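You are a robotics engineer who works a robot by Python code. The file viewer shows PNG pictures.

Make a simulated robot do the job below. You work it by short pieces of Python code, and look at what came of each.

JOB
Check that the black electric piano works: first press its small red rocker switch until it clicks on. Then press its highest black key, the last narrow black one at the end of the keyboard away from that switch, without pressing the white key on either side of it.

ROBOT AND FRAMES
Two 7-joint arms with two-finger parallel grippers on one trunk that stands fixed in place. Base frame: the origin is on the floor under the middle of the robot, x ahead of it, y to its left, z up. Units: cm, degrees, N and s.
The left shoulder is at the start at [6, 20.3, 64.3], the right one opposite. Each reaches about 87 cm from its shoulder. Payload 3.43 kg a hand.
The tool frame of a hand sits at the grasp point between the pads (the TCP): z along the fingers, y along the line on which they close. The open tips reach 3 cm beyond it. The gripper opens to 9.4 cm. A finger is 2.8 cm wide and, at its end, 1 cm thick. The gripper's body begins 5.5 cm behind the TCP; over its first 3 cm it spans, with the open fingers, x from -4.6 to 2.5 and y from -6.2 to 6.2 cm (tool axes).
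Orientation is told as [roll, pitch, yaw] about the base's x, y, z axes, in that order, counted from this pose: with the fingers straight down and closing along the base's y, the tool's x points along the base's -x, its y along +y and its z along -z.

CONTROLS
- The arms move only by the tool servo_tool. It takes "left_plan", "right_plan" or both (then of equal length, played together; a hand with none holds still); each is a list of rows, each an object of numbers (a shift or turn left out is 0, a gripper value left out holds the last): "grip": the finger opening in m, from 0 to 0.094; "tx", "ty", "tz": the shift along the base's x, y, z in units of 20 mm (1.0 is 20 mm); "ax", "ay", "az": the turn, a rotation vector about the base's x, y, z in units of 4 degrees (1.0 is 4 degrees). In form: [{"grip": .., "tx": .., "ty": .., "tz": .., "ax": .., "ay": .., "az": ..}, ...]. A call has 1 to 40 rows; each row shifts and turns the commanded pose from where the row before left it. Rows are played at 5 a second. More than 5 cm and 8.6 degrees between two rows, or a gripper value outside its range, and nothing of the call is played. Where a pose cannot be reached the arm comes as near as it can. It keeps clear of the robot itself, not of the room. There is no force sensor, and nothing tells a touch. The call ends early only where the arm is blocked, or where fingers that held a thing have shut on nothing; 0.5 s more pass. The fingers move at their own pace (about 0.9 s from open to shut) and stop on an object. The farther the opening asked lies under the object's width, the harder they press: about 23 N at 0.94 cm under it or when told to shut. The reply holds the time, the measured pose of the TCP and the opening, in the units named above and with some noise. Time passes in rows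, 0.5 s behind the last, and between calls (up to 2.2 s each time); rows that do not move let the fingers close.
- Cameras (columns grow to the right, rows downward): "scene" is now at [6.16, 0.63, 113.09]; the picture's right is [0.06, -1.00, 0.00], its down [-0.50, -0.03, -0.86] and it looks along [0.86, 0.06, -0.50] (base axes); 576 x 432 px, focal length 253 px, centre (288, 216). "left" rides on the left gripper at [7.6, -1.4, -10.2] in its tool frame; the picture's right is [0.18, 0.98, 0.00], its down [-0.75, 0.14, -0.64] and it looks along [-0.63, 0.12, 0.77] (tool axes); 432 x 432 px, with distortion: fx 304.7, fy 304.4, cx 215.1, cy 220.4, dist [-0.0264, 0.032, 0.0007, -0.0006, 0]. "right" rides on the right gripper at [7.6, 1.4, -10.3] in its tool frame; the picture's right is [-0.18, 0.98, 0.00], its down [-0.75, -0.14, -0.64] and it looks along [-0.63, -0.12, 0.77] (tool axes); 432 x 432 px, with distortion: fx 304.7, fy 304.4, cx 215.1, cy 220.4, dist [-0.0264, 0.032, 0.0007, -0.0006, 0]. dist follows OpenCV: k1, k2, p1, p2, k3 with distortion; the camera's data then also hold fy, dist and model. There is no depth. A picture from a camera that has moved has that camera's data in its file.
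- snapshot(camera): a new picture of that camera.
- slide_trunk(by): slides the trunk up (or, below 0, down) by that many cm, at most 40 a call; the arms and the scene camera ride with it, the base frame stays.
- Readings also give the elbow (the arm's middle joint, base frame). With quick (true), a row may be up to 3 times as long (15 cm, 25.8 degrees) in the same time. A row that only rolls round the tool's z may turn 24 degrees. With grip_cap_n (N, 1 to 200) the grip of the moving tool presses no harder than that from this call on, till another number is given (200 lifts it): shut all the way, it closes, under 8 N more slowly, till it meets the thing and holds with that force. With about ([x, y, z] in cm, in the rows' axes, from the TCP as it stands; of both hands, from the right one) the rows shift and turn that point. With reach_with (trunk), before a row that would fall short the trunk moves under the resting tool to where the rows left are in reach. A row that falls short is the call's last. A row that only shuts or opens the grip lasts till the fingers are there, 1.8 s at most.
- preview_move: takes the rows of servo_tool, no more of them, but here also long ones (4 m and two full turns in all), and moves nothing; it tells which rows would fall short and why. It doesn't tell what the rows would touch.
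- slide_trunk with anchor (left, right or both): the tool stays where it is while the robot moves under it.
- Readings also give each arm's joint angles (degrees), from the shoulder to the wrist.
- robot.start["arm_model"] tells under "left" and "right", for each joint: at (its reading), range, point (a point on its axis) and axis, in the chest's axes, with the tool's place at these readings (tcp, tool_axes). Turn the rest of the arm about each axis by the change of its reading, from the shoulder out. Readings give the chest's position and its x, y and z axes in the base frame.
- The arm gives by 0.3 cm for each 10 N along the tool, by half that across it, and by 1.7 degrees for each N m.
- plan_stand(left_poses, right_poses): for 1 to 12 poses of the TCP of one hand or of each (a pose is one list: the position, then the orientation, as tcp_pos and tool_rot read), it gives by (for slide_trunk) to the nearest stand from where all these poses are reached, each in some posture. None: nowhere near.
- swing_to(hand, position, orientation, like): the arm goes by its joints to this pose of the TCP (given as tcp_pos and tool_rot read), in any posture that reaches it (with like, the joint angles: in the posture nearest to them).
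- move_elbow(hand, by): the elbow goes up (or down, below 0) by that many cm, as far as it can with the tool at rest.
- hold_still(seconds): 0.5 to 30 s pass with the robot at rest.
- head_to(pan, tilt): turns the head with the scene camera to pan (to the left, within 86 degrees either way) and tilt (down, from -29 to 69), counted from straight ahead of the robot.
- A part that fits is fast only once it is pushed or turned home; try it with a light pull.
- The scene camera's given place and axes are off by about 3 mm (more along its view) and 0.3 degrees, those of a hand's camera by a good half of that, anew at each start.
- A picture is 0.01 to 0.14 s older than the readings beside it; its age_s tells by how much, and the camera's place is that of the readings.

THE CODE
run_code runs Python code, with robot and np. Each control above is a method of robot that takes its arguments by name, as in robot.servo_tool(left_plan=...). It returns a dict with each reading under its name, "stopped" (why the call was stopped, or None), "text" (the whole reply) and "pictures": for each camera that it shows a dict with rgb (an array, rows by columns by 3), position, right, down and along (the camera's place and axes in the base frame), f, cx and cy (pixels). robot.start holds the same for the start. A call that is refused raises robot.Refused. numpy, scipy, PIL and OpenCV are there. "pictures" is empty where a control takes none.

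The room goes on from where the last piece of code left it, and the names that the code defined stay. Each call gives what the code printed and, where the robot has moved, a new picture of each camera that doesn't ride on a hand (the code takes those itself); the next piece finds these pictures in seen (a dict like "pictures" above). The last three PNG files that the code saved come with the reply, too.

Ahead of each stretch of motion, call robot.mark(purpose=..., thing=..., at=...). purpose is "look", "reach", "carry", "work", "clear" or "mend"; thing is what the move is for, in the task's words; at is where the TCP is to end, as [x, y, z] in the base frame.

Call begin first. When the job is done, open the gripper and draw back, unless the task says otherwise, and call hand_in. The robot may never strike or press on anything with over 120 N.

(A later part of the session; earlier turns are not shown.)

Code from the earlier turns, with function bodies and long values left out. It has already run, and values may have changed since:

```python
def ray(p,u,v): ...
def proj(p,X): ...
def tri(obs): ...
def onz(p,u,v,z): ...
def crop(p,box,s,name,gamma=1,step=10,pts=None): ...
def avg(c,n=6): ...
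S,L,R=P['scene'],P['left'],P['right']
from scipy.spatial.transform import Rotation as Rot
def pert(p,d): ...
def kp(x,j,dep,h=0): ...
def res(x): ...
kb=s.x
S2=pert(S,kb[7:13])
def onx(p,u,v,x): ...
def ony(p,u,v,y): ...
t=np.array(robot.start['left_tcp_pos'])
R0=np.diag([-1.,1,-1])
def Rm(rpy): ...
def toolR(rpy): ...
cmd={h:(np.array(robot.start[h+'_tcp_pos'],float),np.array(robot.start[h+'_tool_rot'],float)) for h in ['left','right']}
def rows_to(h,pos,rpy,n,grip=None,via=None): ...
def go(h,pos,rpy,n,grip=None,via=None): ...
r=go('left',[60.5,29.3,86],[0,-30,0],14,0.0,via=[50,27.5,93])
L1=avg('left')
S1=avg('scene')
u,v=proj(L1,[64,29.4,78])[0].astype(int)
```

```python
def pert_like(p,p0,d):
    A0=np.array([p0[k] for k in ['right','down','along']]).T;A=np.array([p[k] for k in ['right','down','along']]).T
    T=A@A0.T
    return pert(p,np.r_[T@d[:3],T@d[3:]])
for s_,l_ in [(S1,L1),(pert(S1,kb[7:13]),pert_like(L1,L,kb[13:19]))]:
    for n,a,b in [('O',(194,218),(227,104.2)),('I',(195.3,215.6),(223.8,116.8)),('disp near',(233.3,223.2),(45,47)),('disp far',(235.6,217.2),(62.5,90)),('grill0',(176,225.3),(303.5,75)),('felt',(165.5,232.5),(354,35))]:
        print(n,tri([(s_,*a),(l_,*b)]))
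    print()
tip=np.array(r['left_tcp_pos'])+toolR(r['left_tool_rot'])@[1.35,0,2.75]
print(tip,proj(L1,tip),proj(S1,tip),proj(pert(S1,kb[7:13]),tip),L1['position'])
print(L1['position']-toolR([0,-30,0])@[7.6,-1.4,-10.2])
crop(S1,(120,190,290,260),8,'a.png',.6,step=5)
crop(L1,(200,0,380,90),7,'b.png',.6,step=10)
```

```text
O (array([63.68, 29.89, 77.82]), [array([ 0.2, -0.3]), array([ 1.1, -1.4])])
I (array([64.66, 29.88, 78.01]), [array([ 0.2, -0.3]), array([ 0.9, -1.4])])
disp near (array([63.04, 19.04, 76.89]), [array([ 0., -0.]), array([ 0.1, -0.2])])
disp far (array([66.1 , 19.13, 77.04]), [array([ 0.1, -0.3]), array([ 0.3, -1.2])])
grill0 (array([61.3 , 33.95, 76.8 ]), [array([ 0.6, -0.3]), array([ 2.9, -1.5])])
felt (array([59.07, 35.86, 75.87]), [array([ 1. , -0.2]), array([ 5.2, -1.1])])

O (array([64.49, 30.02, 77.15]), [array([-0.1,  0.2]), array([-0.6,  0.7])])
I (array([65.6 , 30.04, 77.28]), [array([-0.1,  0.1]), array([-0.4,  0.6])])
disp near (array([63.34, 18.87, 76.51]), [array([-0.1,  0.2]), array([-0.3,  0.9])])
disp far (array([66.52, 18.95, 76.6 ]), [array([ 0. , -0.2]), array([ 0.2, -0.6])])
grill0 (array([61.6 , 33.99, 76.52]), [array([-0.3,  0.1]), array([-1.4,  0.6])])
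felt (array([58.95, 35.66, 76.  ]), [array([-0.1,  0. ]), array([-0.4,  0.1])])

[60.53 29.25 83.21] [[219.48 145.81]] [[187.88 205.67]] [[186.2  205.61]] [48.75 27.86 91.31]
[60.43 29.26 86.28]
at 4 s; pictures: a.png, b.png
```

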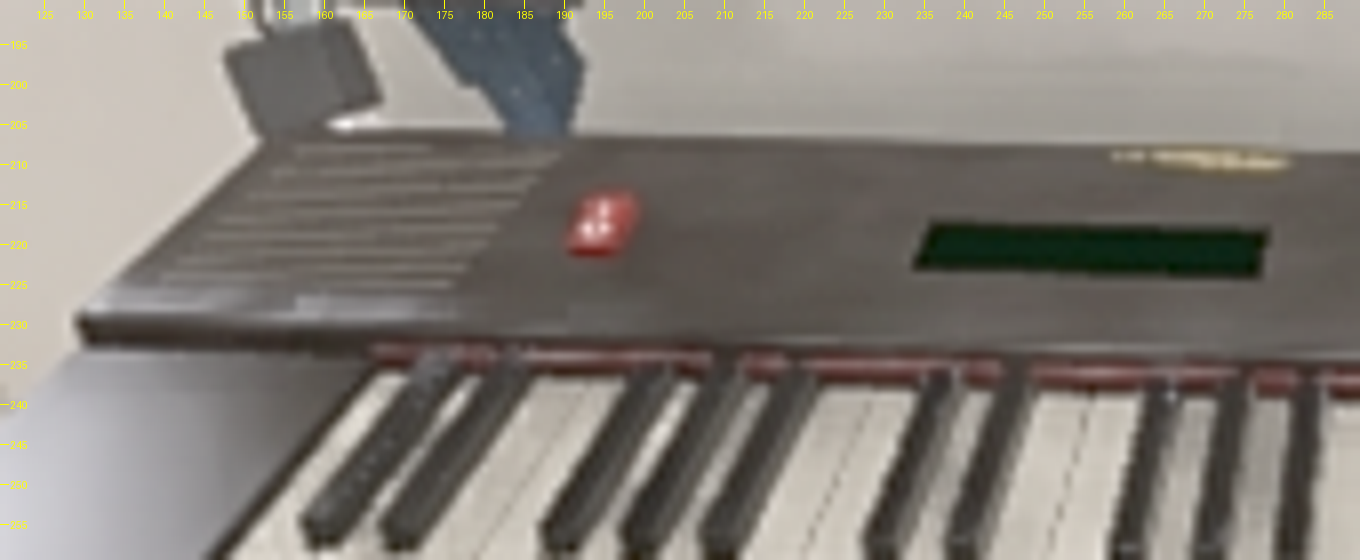

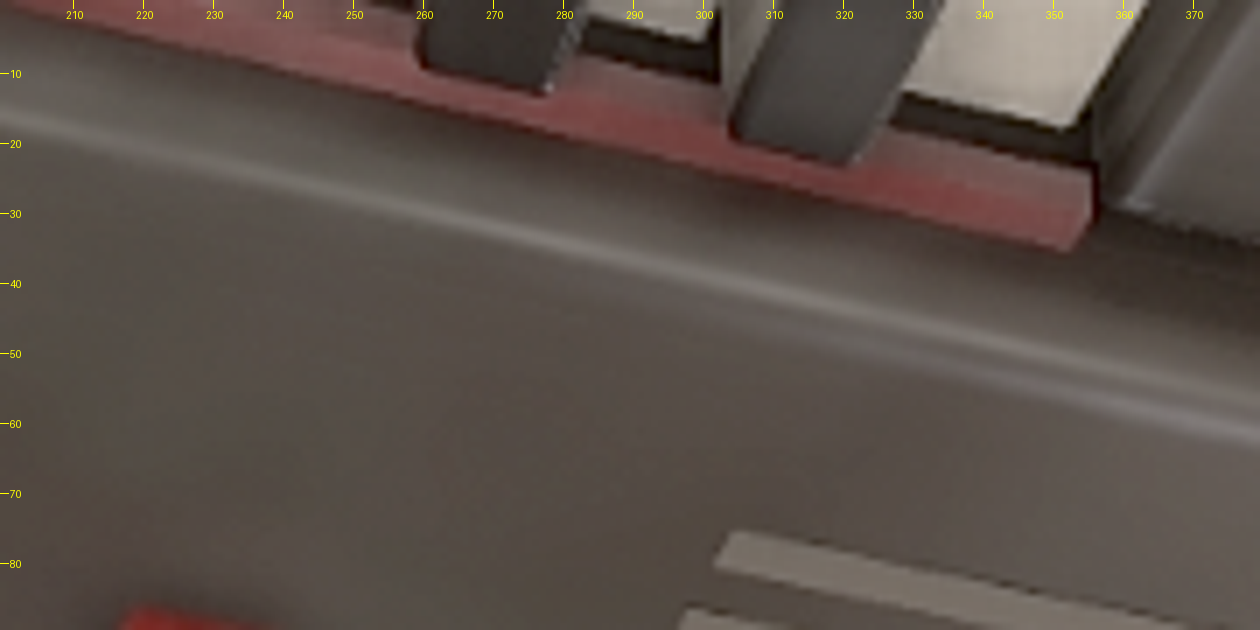

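```python
cmd['left']=(np.array([60.4,29.25,86.27]),np.array([0,-30,0.]))
robot.mark(purpose='reach',thing='small red rocker switch',at=[65.1,30,82.5])
r=go('left',[65.1,30,82.5],[0,-30,0],6)
L2=avg('left');S3=avg('scene')
print(L2['position']-toolR([0,-30,0])@[7.6,-1.4,-10.2])
crop(L2,(0,0,432,216),3,'a.png',.7,step=10)
crop(L1,(0,0,432,216),3,'c.png',.7,step=10)
u,v=proj(L2,[65,30,77.5])[0].astype(int)
crop(L2,(u-50,v-45,u+50,v+55),10,'b.png',.8,step=5)
```

```text
time: 5.5
left_tcp_pos: [65.22, 30.02, 82.38]
left_tool_rot: [0.1, -29.8, 0.0]
left_width: 0.0
left_joint angles: [21.6, 30.8, 48.1, 57.0, -49.6, 76.7, 13.1]
left_elbow: [25.38, 34.36, 89.1]
right_tcp_pos: [30.76, -5.12, 93.29]
right_tool_rot: [-0.1, 0.1, 0.0]
right_width: 9.42
right_joint angles: [-53.7, 8.9, -2.4, 72.6, -13.2, 113.8, 47.6]
right_elbow: [11.13, -25.17, 97.93]
left joints allow a turn about the tool's z of: [190.0, -170.0]
trunk travel left (down, up): [-19.8, 5.2]
chest position: [0.17, 0.01, 64.14]
chest axes: [[1.0, 0.0, -0.0022], [0.0, 1.0, -0.0007], [0.0022, 0.0007, 1.0]]
head pan, tilt: [3.7, 30.2]
[65.27 30.04 82.53]
at 5 s; pictures: scene, a.png, c.png, b.png
```

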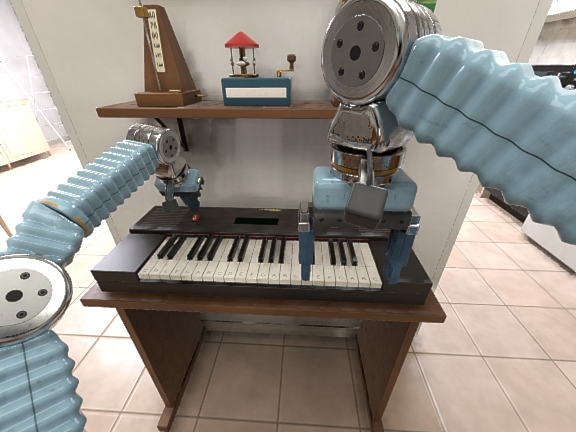

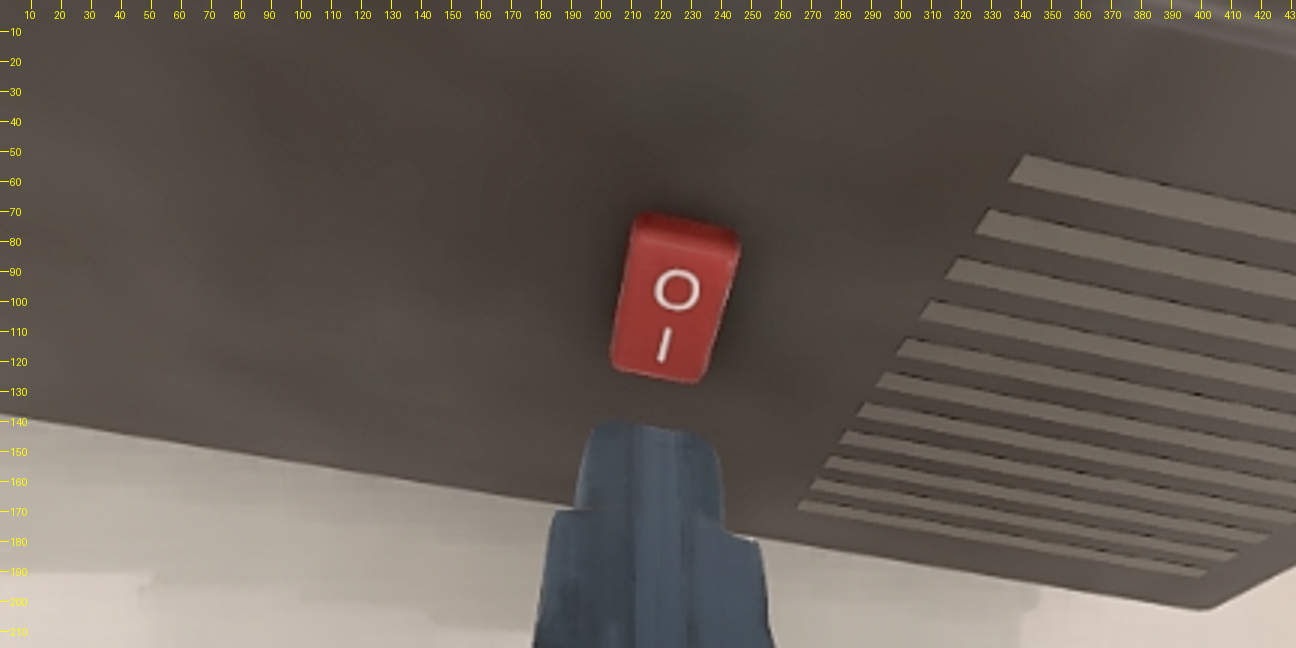

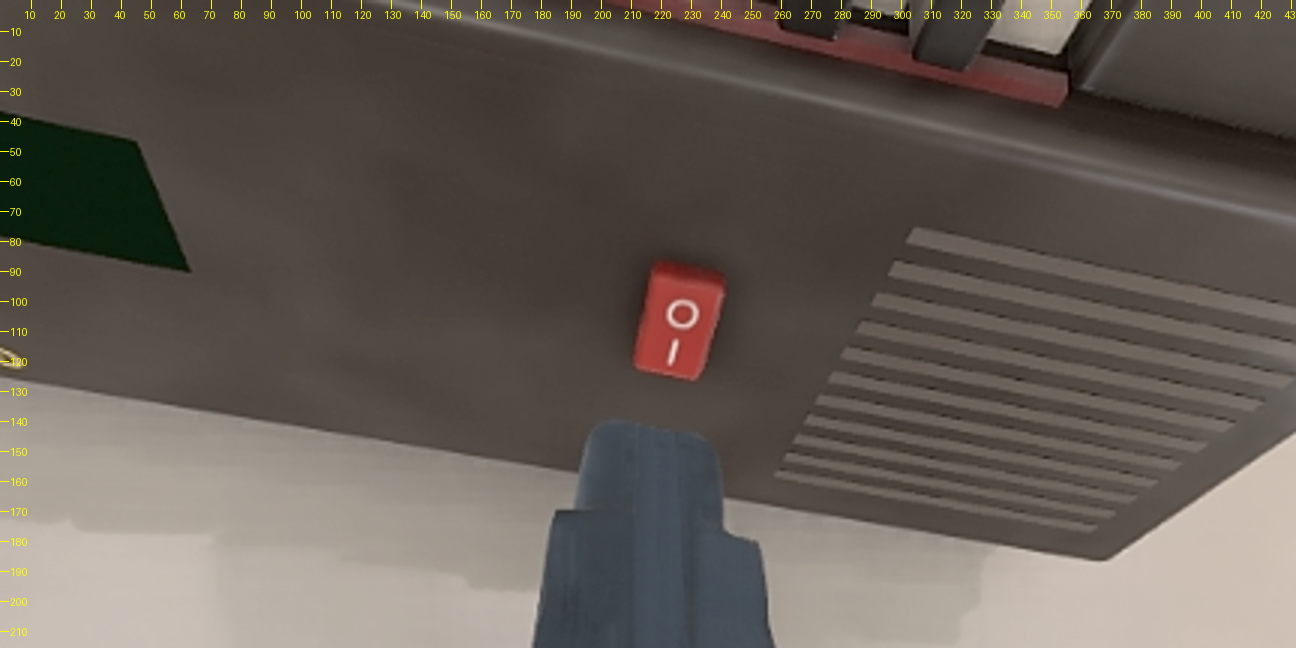

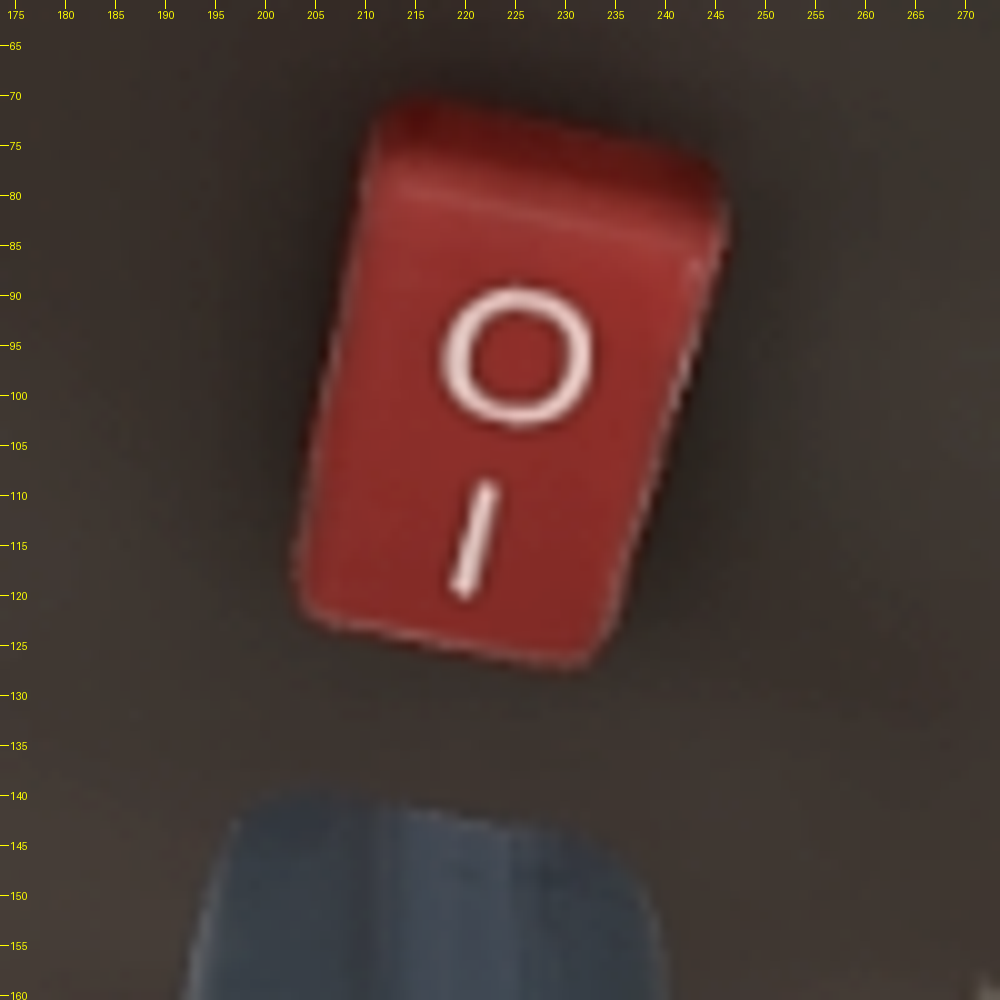

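```python
for n,a,b in [('g0',(303.7,75.3),(340.7,50.7)),('g0b',(301.2,80.2),(334.8,59.8)),('g10',(257.2,158.2),(264.7,169)),('g10e',(362,176.5),(398,192)),('corner',(367,186.3),(400,203)),('O',(227,104.2),(225.2,96.1)),('I',(223.8,116.8),(220.9,114.4))]:
    print(n,tri([(L1,*a),(L2,*b)]))
def redarea(p):
    a=p['rgb'].astype(float)[50:135,190:260];m=((a[...,0]-a[...,1])>35)|(a[...,0]>130)
    return m.sum()
k=np.sqrt(redarea(L2)/redarea(L1));d=(L2['position']-L1['position'])@L1['along'];print(k,d,d/(k-1))
for z in [77.2,77.4,77.6,77.8,78]:
    X=onz(L2,220.9,114.4,z);print(z,X,(X-L2['position'])@L2['along'],onz(L2,218,125,z+.1),onz(L2,227.5,82,z-.3))
crop(S3,(170,190,220,235),20,'a.png',.6,step=5)
```

```text
g0 (array([61.59, 33.94, 76.69]), [array([0.3, 0.5]), array([-0.4, -0.8])])
g0b (array([62.29, 34.1 , 76.34]), [array([0.3, 0.6]), array([-0.4, -0.9])])
g10 (array([68.9 , 33.29, 78.03]), [array([-0.4,  0.3]), array([ 0.6, -0.4])])
g10e (array([70.37, 43.33, 77.13]), [array([-0.3,  0.6]), array([ 0.5, -0.8])])
corner (array([72.68, 45.41, 76.63]), [array([-0.5,  0.7]), array([ 0.6, -0.9])])
O (array([66.74, 30.22, 75.22]), [array([-0.2,  0.1]), array([ 0.3, -0.1])])
I (array([68.64, 30.3 , 74.87]), [array([-0.3,  0.4]), array([ 0.4, -0.5])])
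1.4146033139479117 5.903164000000009 14.238101340264848
77.2 [65.92 29.98 77.2 ] 15.256082105109392 [66.65 29.97 77.3 ] [64.08 29.93 76.9 ]
77.4 [65.69 29.96 77.4 ] 14.96156314555129 [66.4  29.94 77.5 ] [63.88 29.9  77.1 ]
77.6 [65.45 29.93 77.6 ] 14.667044185993207 [66.14 29.92 77.7 ] [63.69 29.88 77.3 ]
77.8 [65.21 29.9  77.8 ] 14.372525226435107 [65.89 29.89 77.9 ] [63.49 29.86 77.5 ]
78 [64.97 29.88 78.  ] 14.078006266877006 [65.63 29.86 78.1 ] [63.29 29.83 77.7 ]
at 5 s; pictures: a.png
```

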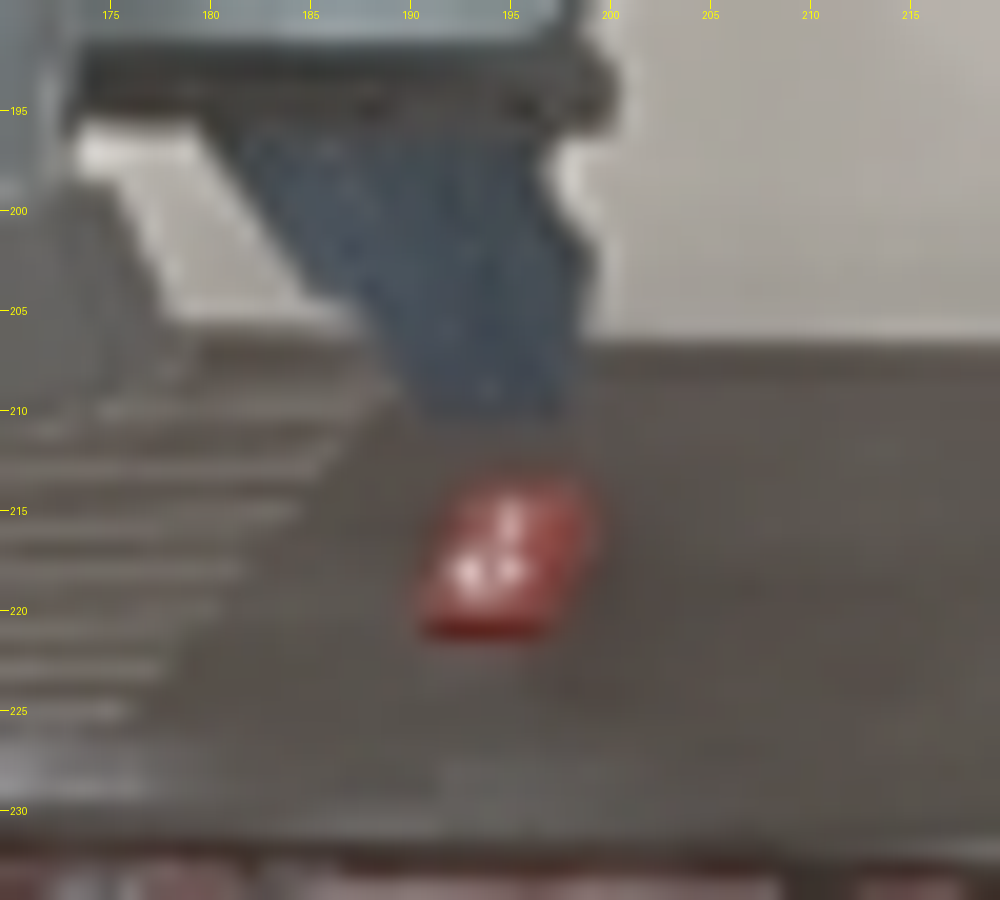

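```python
cmd['left']=(np.array([65.25,30.03,82.48]),np.array([0,-30,0.]))
robot.mark(purpose='work',thing='small red rocker switch',at=[65.4,29.95,80.3])
r=go('left',[65.4,29.95,80.3],[0,-30,0],6)
L3=avg('left',2);S4=avg('scene',2)
print(L3['position']-toolR([0,-30,0])@[7.6,-1.4,-10.2])
crop(L3,(170,75,270,175),9,'b.png',.8,step=5)
crop(S4,(160,185,300,255),9,'a.png',.7,step=5)
```

```text
time: 6.9
left_tcp_pos: [65.34, 30.07, 80.67]
left_tool_rot: [0.3, -30.6, 0.0]
left_width: 0.0
left_joint angles: [23.8, 29.9, 47.8, 61.8, -49.1, 72.4, 14.5]
left_elbow: [24.62, 35.08, 89.12]
right_tcp_pos: [30.71, -5.14, 93.29]
right_tool_rot: [0.0, 0.1, 0.0]
right_width: 9.42
right_joint angles: [-53.7, 8.9, -2.4, 72.7, -13.2, 113.7, 47.5]
right_elbow: [11.13, -25.17, 97.93]
left joints allow a turn about the tool's z of: [190.0, -160.0]
trunk travel left (down, up): [-19.8, 5.2]
chest position: [0.13, 0.0, 64.16]
chest axes: [[1.0, 0.0, -0.0015], [0.0, 1.0, -0.0004], [0.0015, 0.0004, 1.0]]
head pan, tilt: [3.7, 30.2]
[65.3  30.01 80.57]
at 7 s; pictures: scene, b.png, a.png
```

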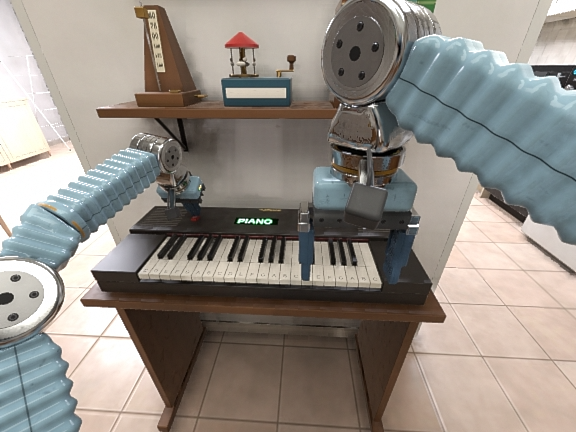

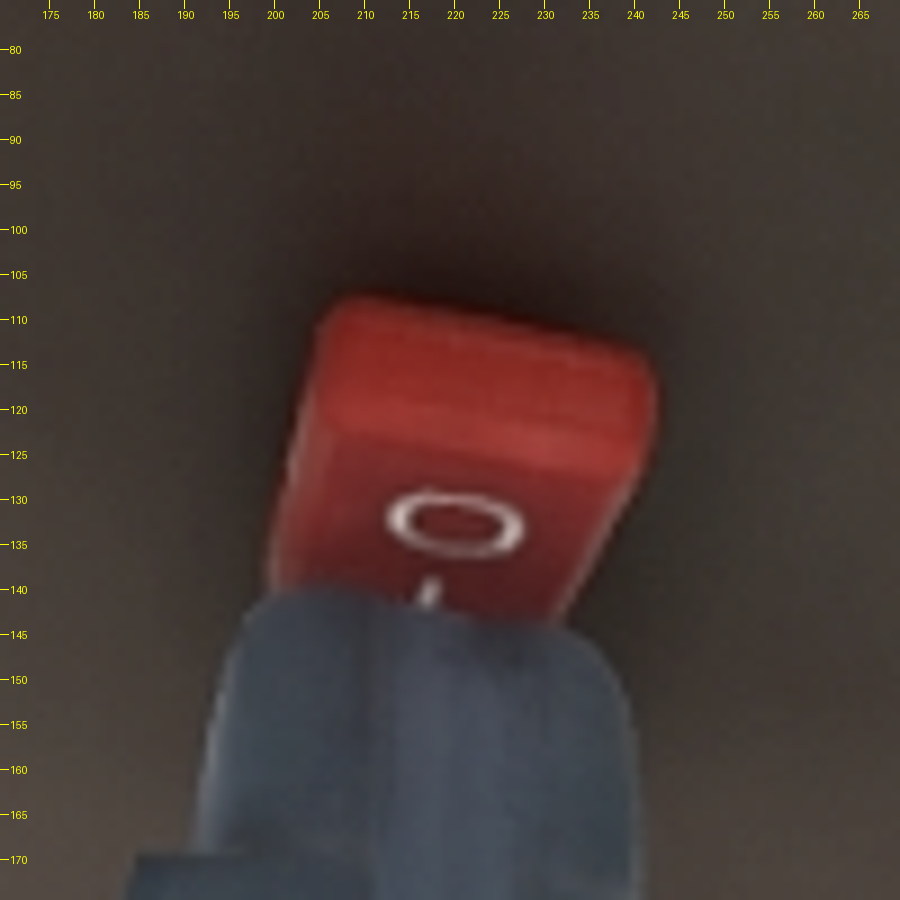

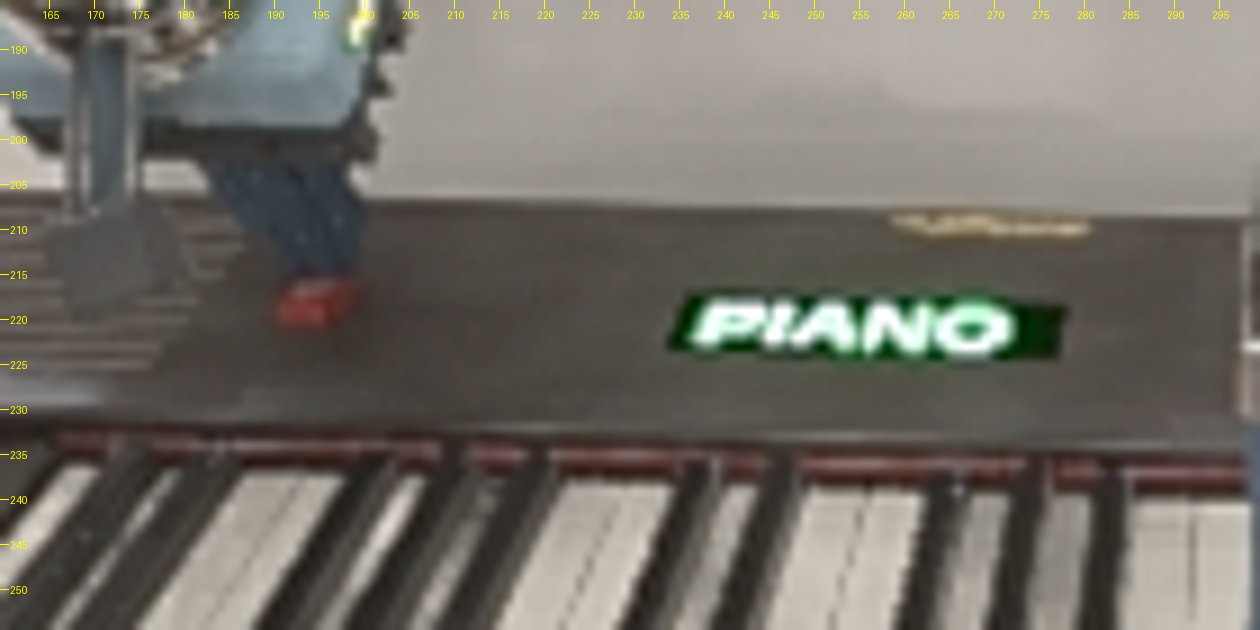

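```python
robot.mark(purpose='clear',thing='small red rocker switch',at=[50,30,92])
r=go('left',[50,30,92],[0,-30,0],9,via=[64,30,89])
cmd['right']=(np.array([30.74,-5.13,93.29]),np.array([0,0.1,0.]))
robot.mark(purpose='reach',thing='highest black key',at=[51.8,-11.4,83])
r=go('right',[51.8,-11.4,83],[0,-20,0],13,0.0,via=[47,-10.5,92])
R1=avg('right');S5=avg('scene')
print(R1['position']-toolR([0,-20,0])@[7.6,1.4,-10.3])
crop(R1,(0,0,432,432),2,'a.png',.8,step=20)
crop(R1,(120,0,340,180),6,'b.png',.7,step=10,pts=proj(R1,[kp(kb,j,d) for j in range(17,23) for d in [0,kb[5],kb[6]]]))
crop(S5,(300,200,420,300),9,'c.png',.7,step=5)
```

```text
time: 9.1
left_tcp_pos: [49.91, 30.04, 91.8]
left_tool_rot: [0.2, -29.9, 0.1]
left_width: 0.0
left_joint angles: [39.6, 2.6, 53.4, 73.2, -26.6, 79.1, 6.9]
left_elbow: [10.88, 32.08, 96.22]
right_tcp_pos: [30.8, -5.17, 93.32]
right_tool_rot: [-0.1, 0.1, 0.0]
right_width: 9.42
right_joint angles: [-53.6, 9.0, -2.4, 72.6, -13.2, 113.7, 47.4]
right_elbow: [11.13, -25.17, 97.93]
left joints allow a turn about the tool's z of: [180.0, -160.0]
trunk travel left (down, up): [-19.8, 5.2]
chest position: [0.21, -0.0, 64.1]
chest axes: [[1.0, 0.0, -0.0016], [0.0, 1.0, -0.0006], [0.0016, 0.0006, 1.0]]
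head pan, tilt: [3.7, 30.2]
time: 12.6
left_tcp_pos: [49.93, 30.01, 91.82]
left_tool_rot: [0.2, -29.9, 0.1]
left_width: 0.0
left_joint angles: [39.5, 2.6, 53.5, 73.1, -26.7, 79.2, 6.9]
left_elbow: [10.75, 32.12, 96.48]
right_tcp_pos: [51.67, -11.51, 83.18]
right_tool_rot: [0.2, -19.8, 0.2]
right_width: 0.0
right_joint angles: [-36.6, 14.8, -9.9, 80.5, -24.3, 76.2, 27.5]
right_elbow: [16.36, -25.19, 96.97]
right joints allow a turn about the tool's z of: [150.0, -200.0]
trunk travel left (down, up): [-19.8, 5.2]
chest position: [0.23, -0.01, 64.1]
chest axes: [[1.0, 0.0, -0.0019], [0.0, 1.0, -0.0005], [0.0019, 0.0005, 1.0]]
head pan, tilt: [3.7, 30.2]
[ 51.73 -11.5   83.16]
at 13 s; pictures: scene, a.png, b.png, c.png
```

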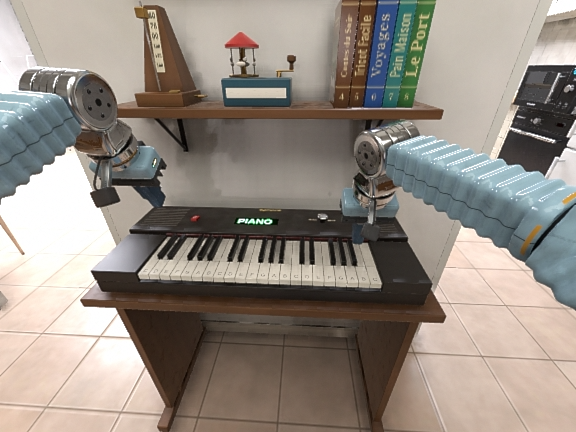

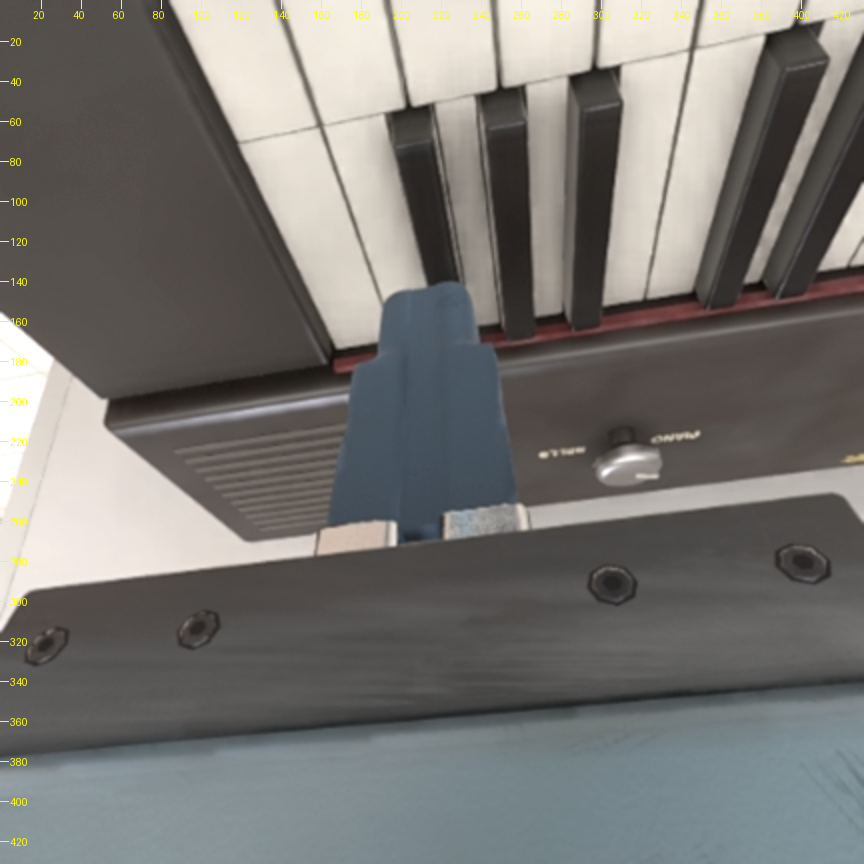

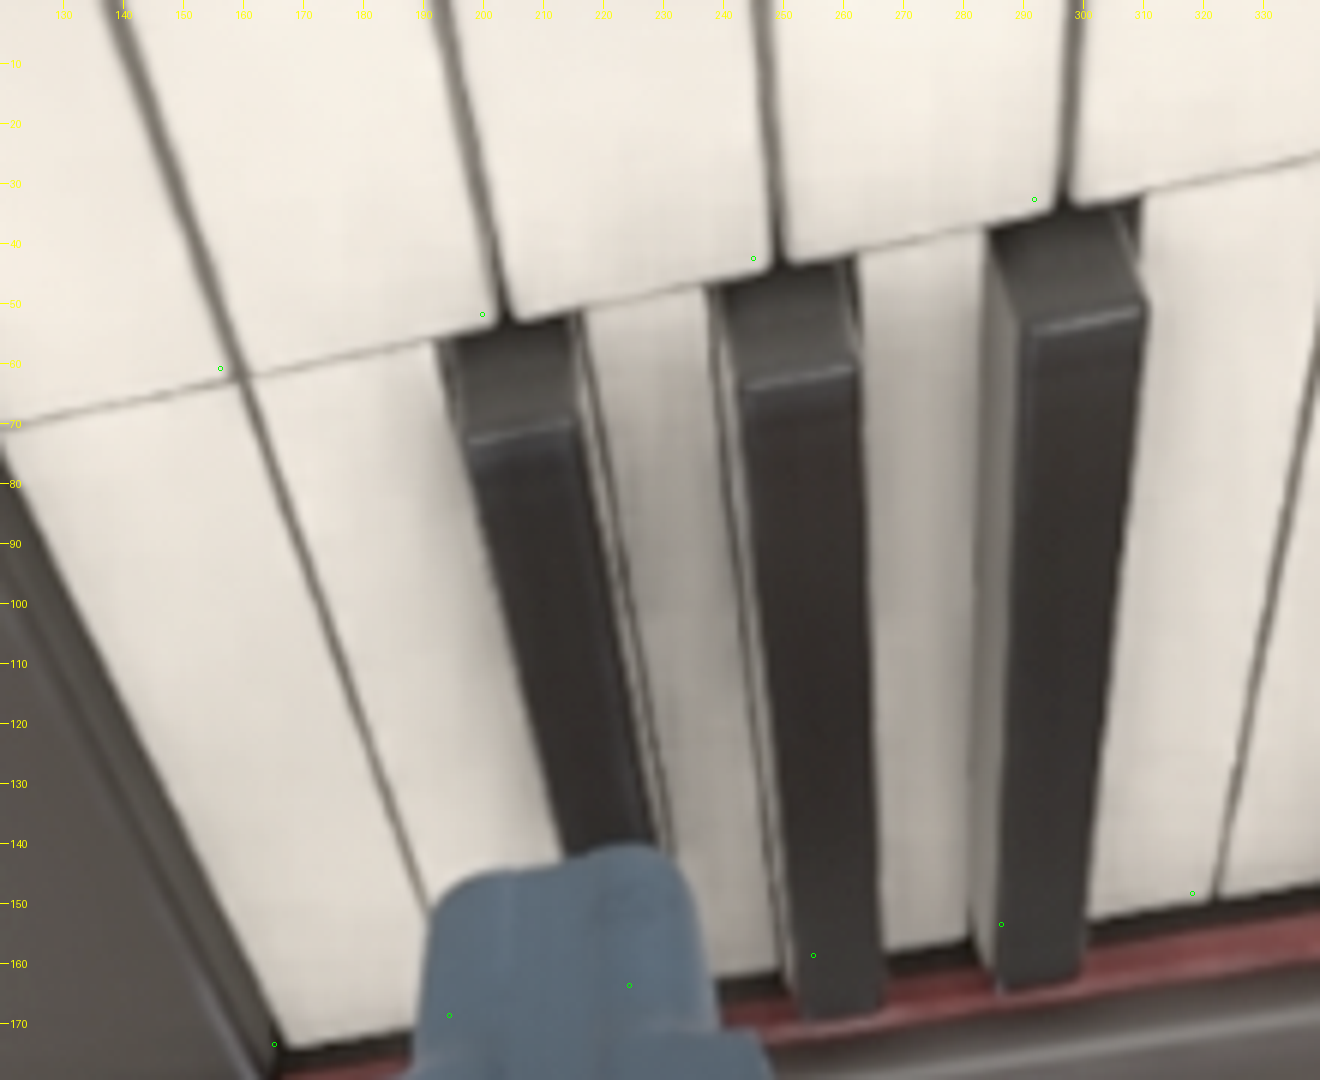

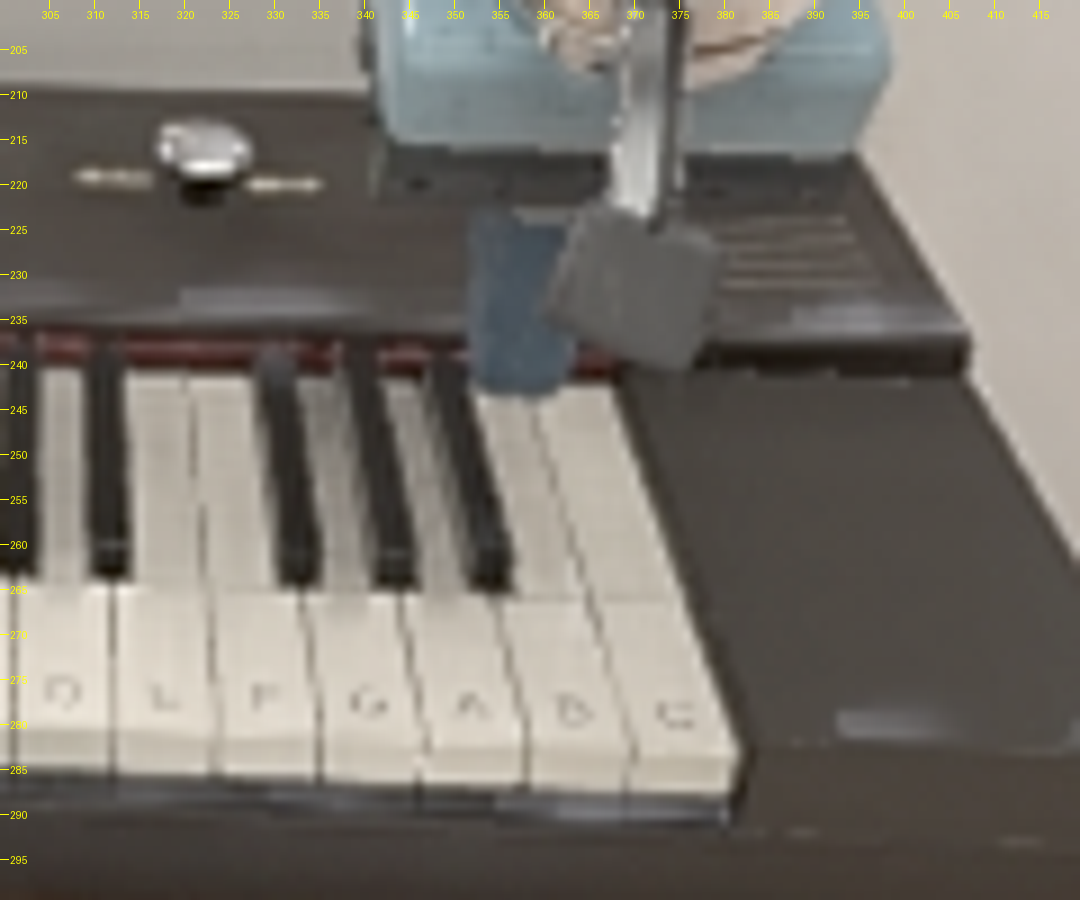

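```python
pts={21:(160,62.5),20:(203.6,53.3),19:(249.3,43.7),18:(296.8,33.9),17:(346.3,23.8)}
old={21:(179.3,245),20:(196.5,242.6),19:(214,240.3),18:(232,238),17:(250,235.6)}
for j in pts: print(j,tri([(R,*old[j]),(R1,*pts[j])]))
for z in [74.8,75,75.2]:
    X=np.array([onz(R1,*pts[j],z) for j in pts]);print(z,X[1],np.diff(X[:,1]),X[:,0],onz(R1,322,149,z))
# black key top front edges: same pitch gives the height
tops=[(206.3,71.3),(252.8,62.2),(300.7,52.6),(402,32.5)]
for z in [75.7,75.9,76.1,76.3]:
    X=np.array([onz(R1,*t,z) for t in tops]);print(z,X[0],np.diff(X[:,1]),X[:,0],onz(R1,259.5,169,z),onz(R1,292.5,164,z))
tcp=R1['position']-toolR([0,-20,0])@[7.6,1.4,-10.3]
for zt in [2.75,3]:
    tip=tcp+toolR([0,-20,0])@[1.4,0,zt];print(tip,proj(R1,tip),proj(R1,[tip+[0,.95,0],tip-[0,.95,0]]))
crop(R1,(330,0,432,170),7,'a.png',.6,step=5)
```

```text
21 (array([ 50.03, -13.61,  74.94]), [array([0.6, 0.1]), array([-1.5, -0.1])])
20 (array([ 49.92, -11.27,  75.07]), [array([0.6, 0.2]), array([-1.5, -0.6])])
19 (array([49.81, -8.94, 75.24]), [array([0.6, 0.4]), array([-1.4, -1. ])])
18 (array([49.78, -6.62, 75.29]), [array([0.4, 0.4]), array([-1.1, -1.1])])
17 (array([49.76, -4.33, 75.34]), [array([0.4, 0.5]), array([-1. , -1.5])])
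74.8 [ 50.13 -11.22  74.8 ] [2.35 2.38 2.39 2.4 ] [50.14 50.13 50.13 50.13 50.15] [59.07 -4.09 74.8 ]
75 [ 50.02 -11.21  75.  ] [2.32 2.35 2.36 2.37] [50.02 50.02 50.01 50.02 50.04] [58.83 -4.16 75.  ]
75.2 [ 49.9  -11.19  75.2 ] [2.29 2.32 2.33 2.34] [49.9  49.9  49.89 49.9  49.92] [58.6  -4.24 75.2 ]
75.7 [ 50.56 -11.21  75.7 ] [2.4  2.39 4.78] [50.56 50.57 50.57 50.62] [59.11 -8.87 75.7 ] [59.14 -6.43 75.7 ]
75.9 [ 50.43 -11.2   75.9 ] [2.37 2.36 4.71] [50.43 50.44 50.44 50.49] [58.86 -8.88 75.9 ] [58.89 -6.48 75.9 ]
76.1 [ 50.3  -11.18  76.1 ] [2.33 2.33 4.65] [50.3  50.31 50.31 50.36] [58.61 -8.9  76.1 ] [58.64 -6.53 76.1 ]
76.3 [ 50.17 -11.17  76.3 ] [2.3  2.29 4.58] [50.17 50.18 50.18 50.22] [58.36 -8.92 76.3 ] [58.39 -6.58 76.3 ]
[ 51.36 -11.5   80.1 ] [[208.49 145.52]] [[228.75 142.01]
 [188.53 148.99]]
[ 51.44 -11.5   79.86] [[208.55 143.13]] [[228.54 139.65]
 [188.86 146.58]]
at 13 s; pictures: a.png
```

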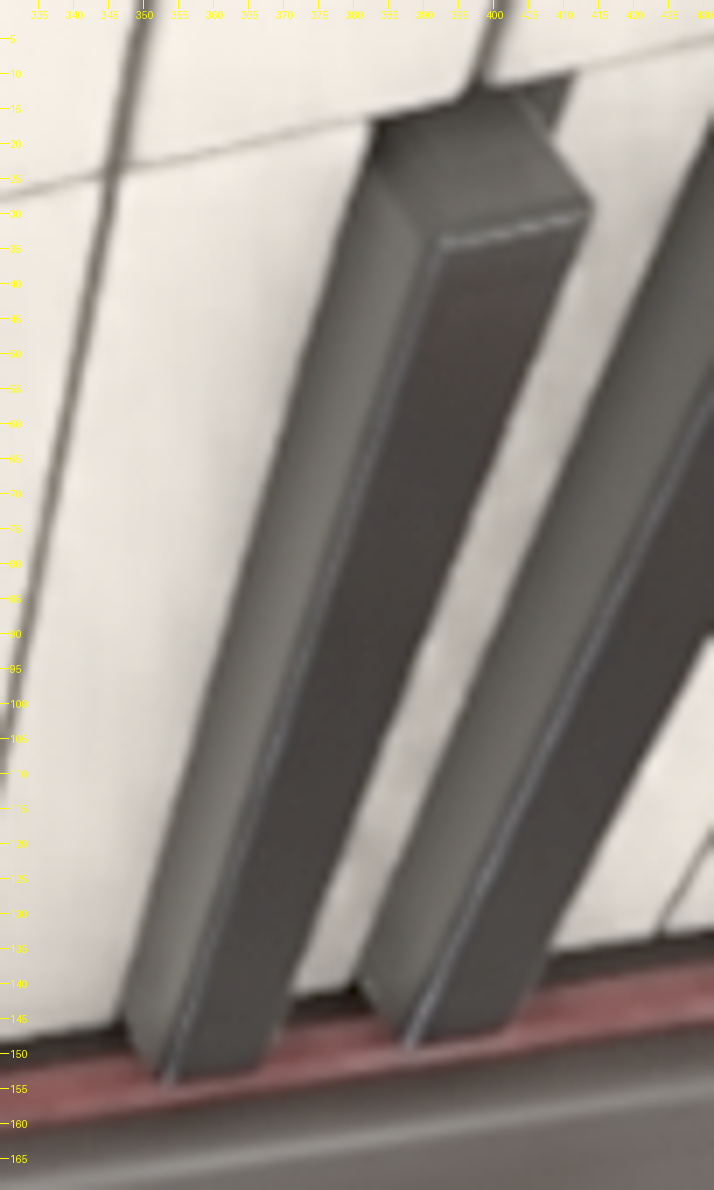

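```python
cmd['right']=(np.array([51.73,-11.5,83.12]),np.array([0,-20,0.]))
robot.mark(purpose='work',thing='highest black key',at=[51.65,-11.35,78.7])
r=go('right',[51.65,-11.35,78.7],[0,-20,0],9,via=[51.65,-11.35,80.2])
R2=avg('right',4);S6=avg('scene',3)
print(R2['position']-toolR([0,-20,0])@[7.6,1.4,-10.3])
crop(R2,(0,0,432,260),3,'a.png',.8,step=20)
crop(R2,(140,85,310,205),8,'b.png',.6,step=5)
crop(S6,(220,200,400,300),7,'c.png',.7,step=10)
```

```text
time: 14.7
left_tcp_pos: [49.93, 30.01, 91.82]
left_tool_rot: [0.2, -29.9, 0.1]
left_width: 0.0
left_joint angles: [39.5, 2.6, 53.5, 73.1, -26.7, 79.2, 6.9]
left_elbow: [10.75, 32.12, 96.48]
right_tcp_pos: [51.63, -11.34, 78.85]
right_tool_rot: [0.2, -19.8, 0.1]
right_width: 0.0
right_joint angles: [-35.7, 13.8, -10.3, 89.4, -25.2, 68.4, 29.7]
right_elbow: [16.14, -25.34, 96.91]
right joints allow a turn about the tool's z of: [150.0, -210.0]
trunk travel left (down, up): [-19.8, 5.2]
chest position: [0.22, -0.01, 64.1]
chest axes: [[1.0, 0.0, -0.0019], [0.0, 1.0, -0.0005], [0.0019, 0.0005, 1.0]]
head pan, tilt: [3.7, 30.2]
[ 51.68 -11.43  78.79]
at 15 s; pictures: scene, a.png, b.png, c.png
```

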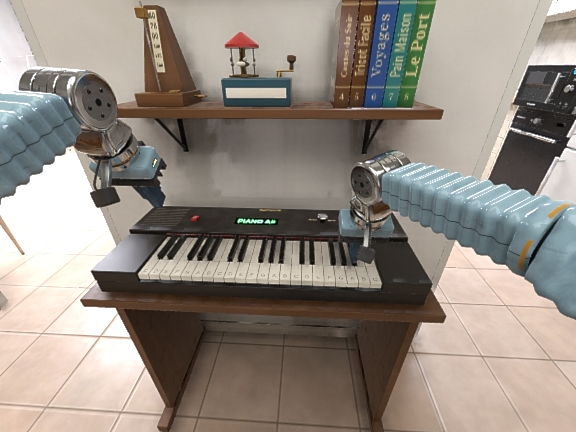

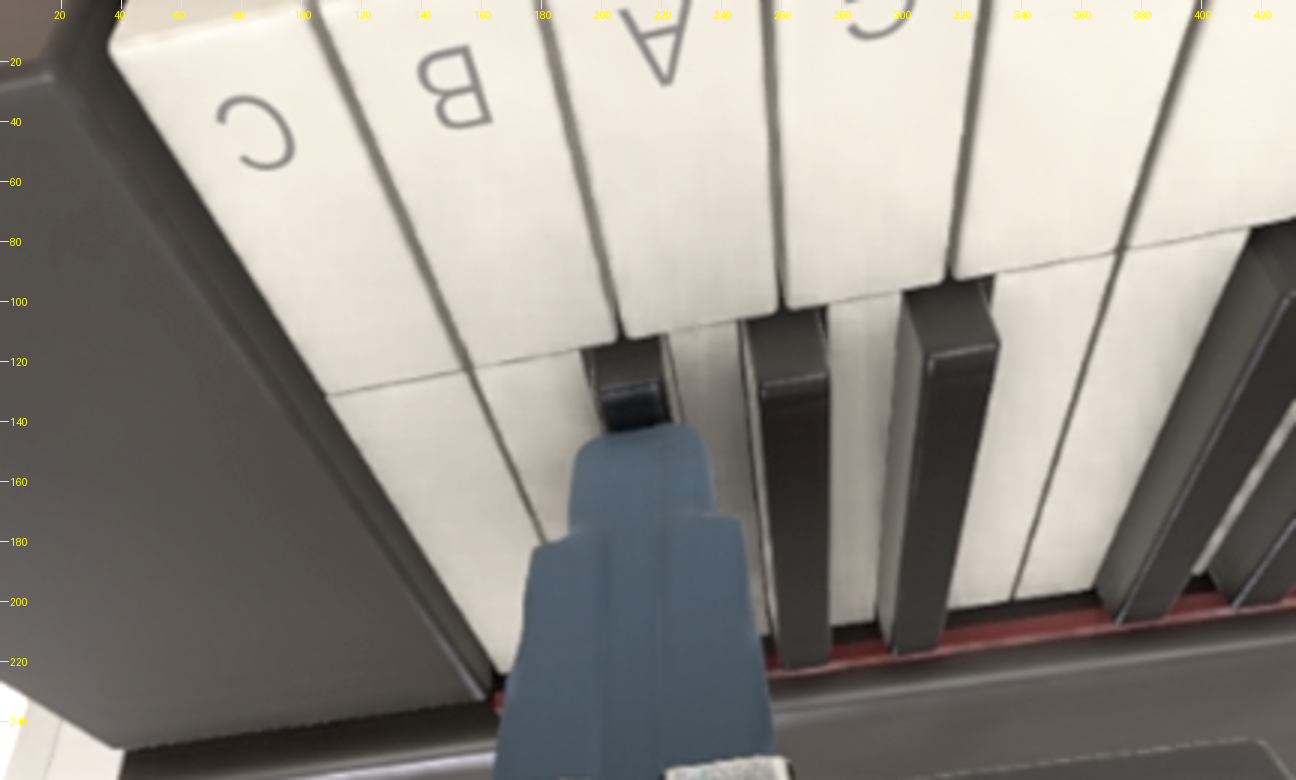

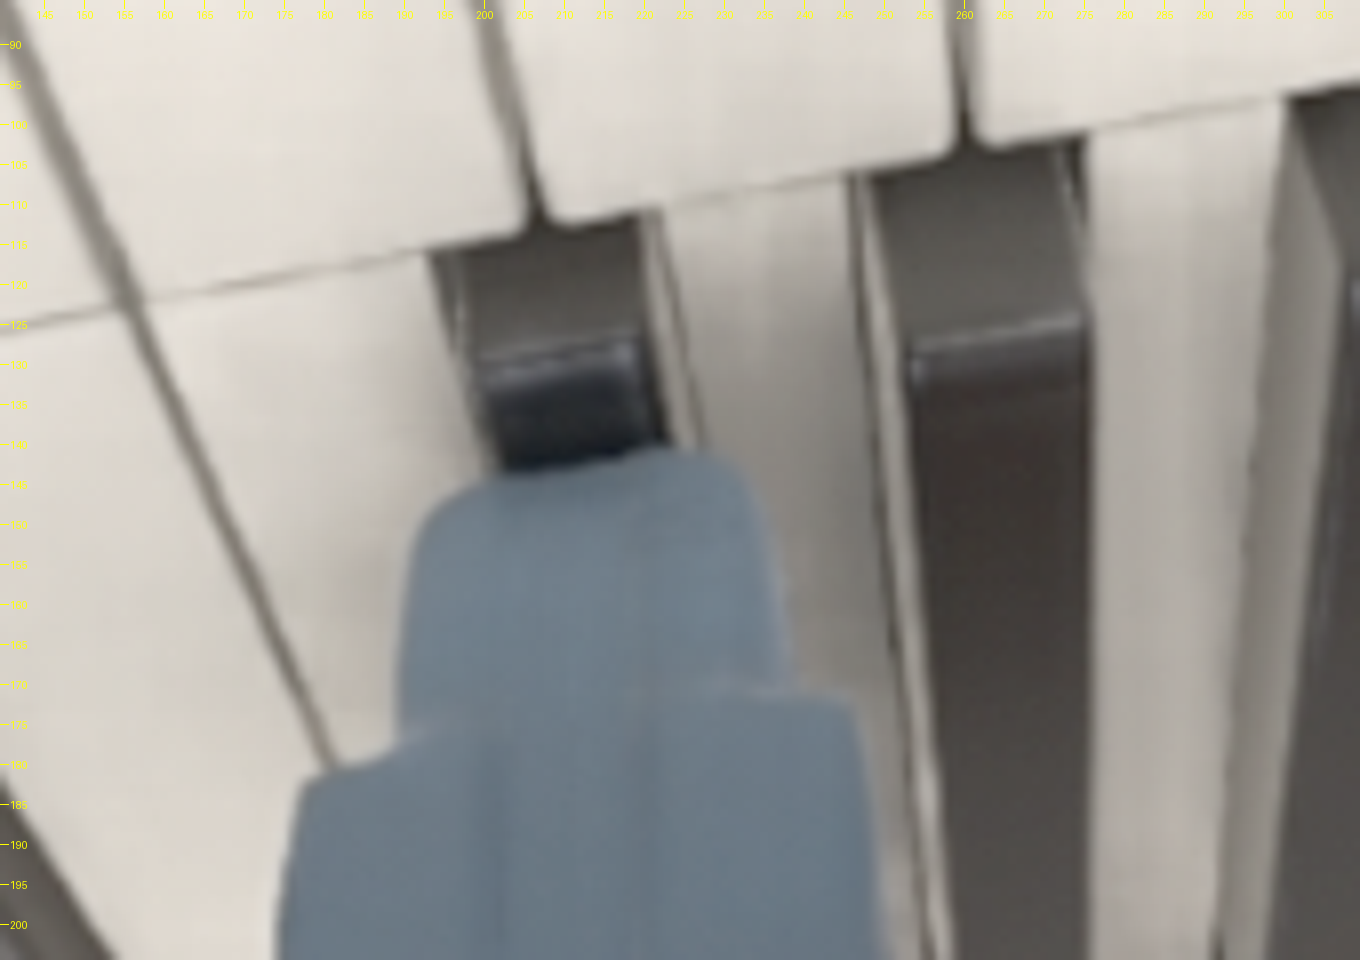

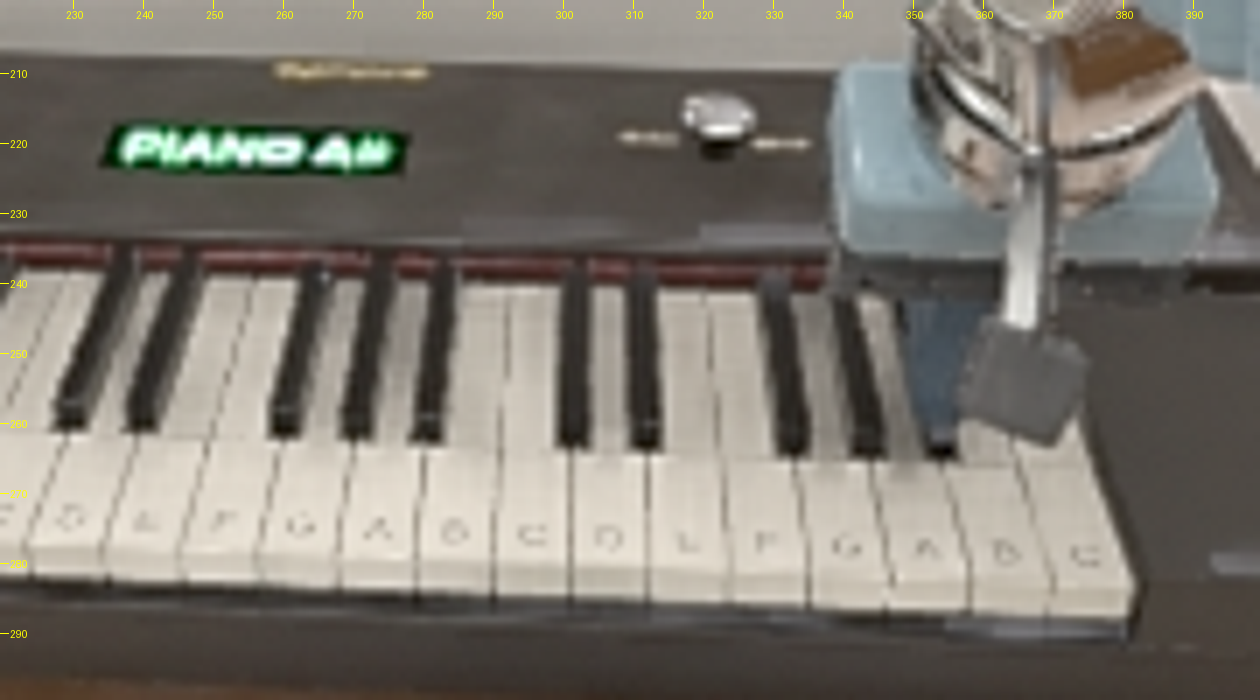

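```python
robot.mark(purpose='clear',thing='highest black key',at=[43,-11.4,93])
rr=rows_to('right',[43,-11.4,93],[0,-20,0],10,via=[51.65,-11.35,89])
ll=[{'tx':0.0} for _ in rr]
for i in range(4,10): rr[i]['grip']=0.094; ll[i]['grip']=0.094
r=robot.servo_tool(left_plan=ll,right_plan=rr);print(r['text'])
S7=avg('scene',3);R3=avg('right',2);L4=avg('left',2)
crop(S7,(80,180,450,320),4,'a.png',.7,step=20)
crop(R3,(0,0,432,300),2,'b.png',.8,step=40)
crop(L4,(100,50,330,230),4,'c.png',.8,step=40)
```

```text
time: 17.3
left_tcp_pos: [49.96, 29.9, 92.01]
left_tool_rot: [0.1, -30.0, 0.0]
left_width: 9.4
left_joint angles: [39.4, 2.7, 53.5, 72.9, -26.7, 79.2, 7.0]
left_elbow: [10.65, 31.98, 96.14]
right_tcp_pos: [43.02, -11.47, 93.09]
right_tool_rot: [-0.1, -20.3, 0.0]
right_width: 9.39
right_joint angles: [-44.3, 7.5, -5.3, 73.2, -27.4, 94.5, 32.1]
right_elbow: [11.9, -26.81, 97.68]
left joints allow a turn about the tool's z of: [180.0, -160.0]
right joints allow a turn about the tool's z of: [140.0, -200.0]
trunk travel left (down, up): [-19.8, 5.2]
chest position: [0.21, -0.01, 64.1]
chest axes: [[1.0, 0.0, -0.0018], [0.0, 1.0, -0.0005], [0.0018, 0.0005, 1.0]]
head pan, tilt: [3.7, 30.2]
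at 17 s; pictures: scene, a.png, b.png, c.png
```

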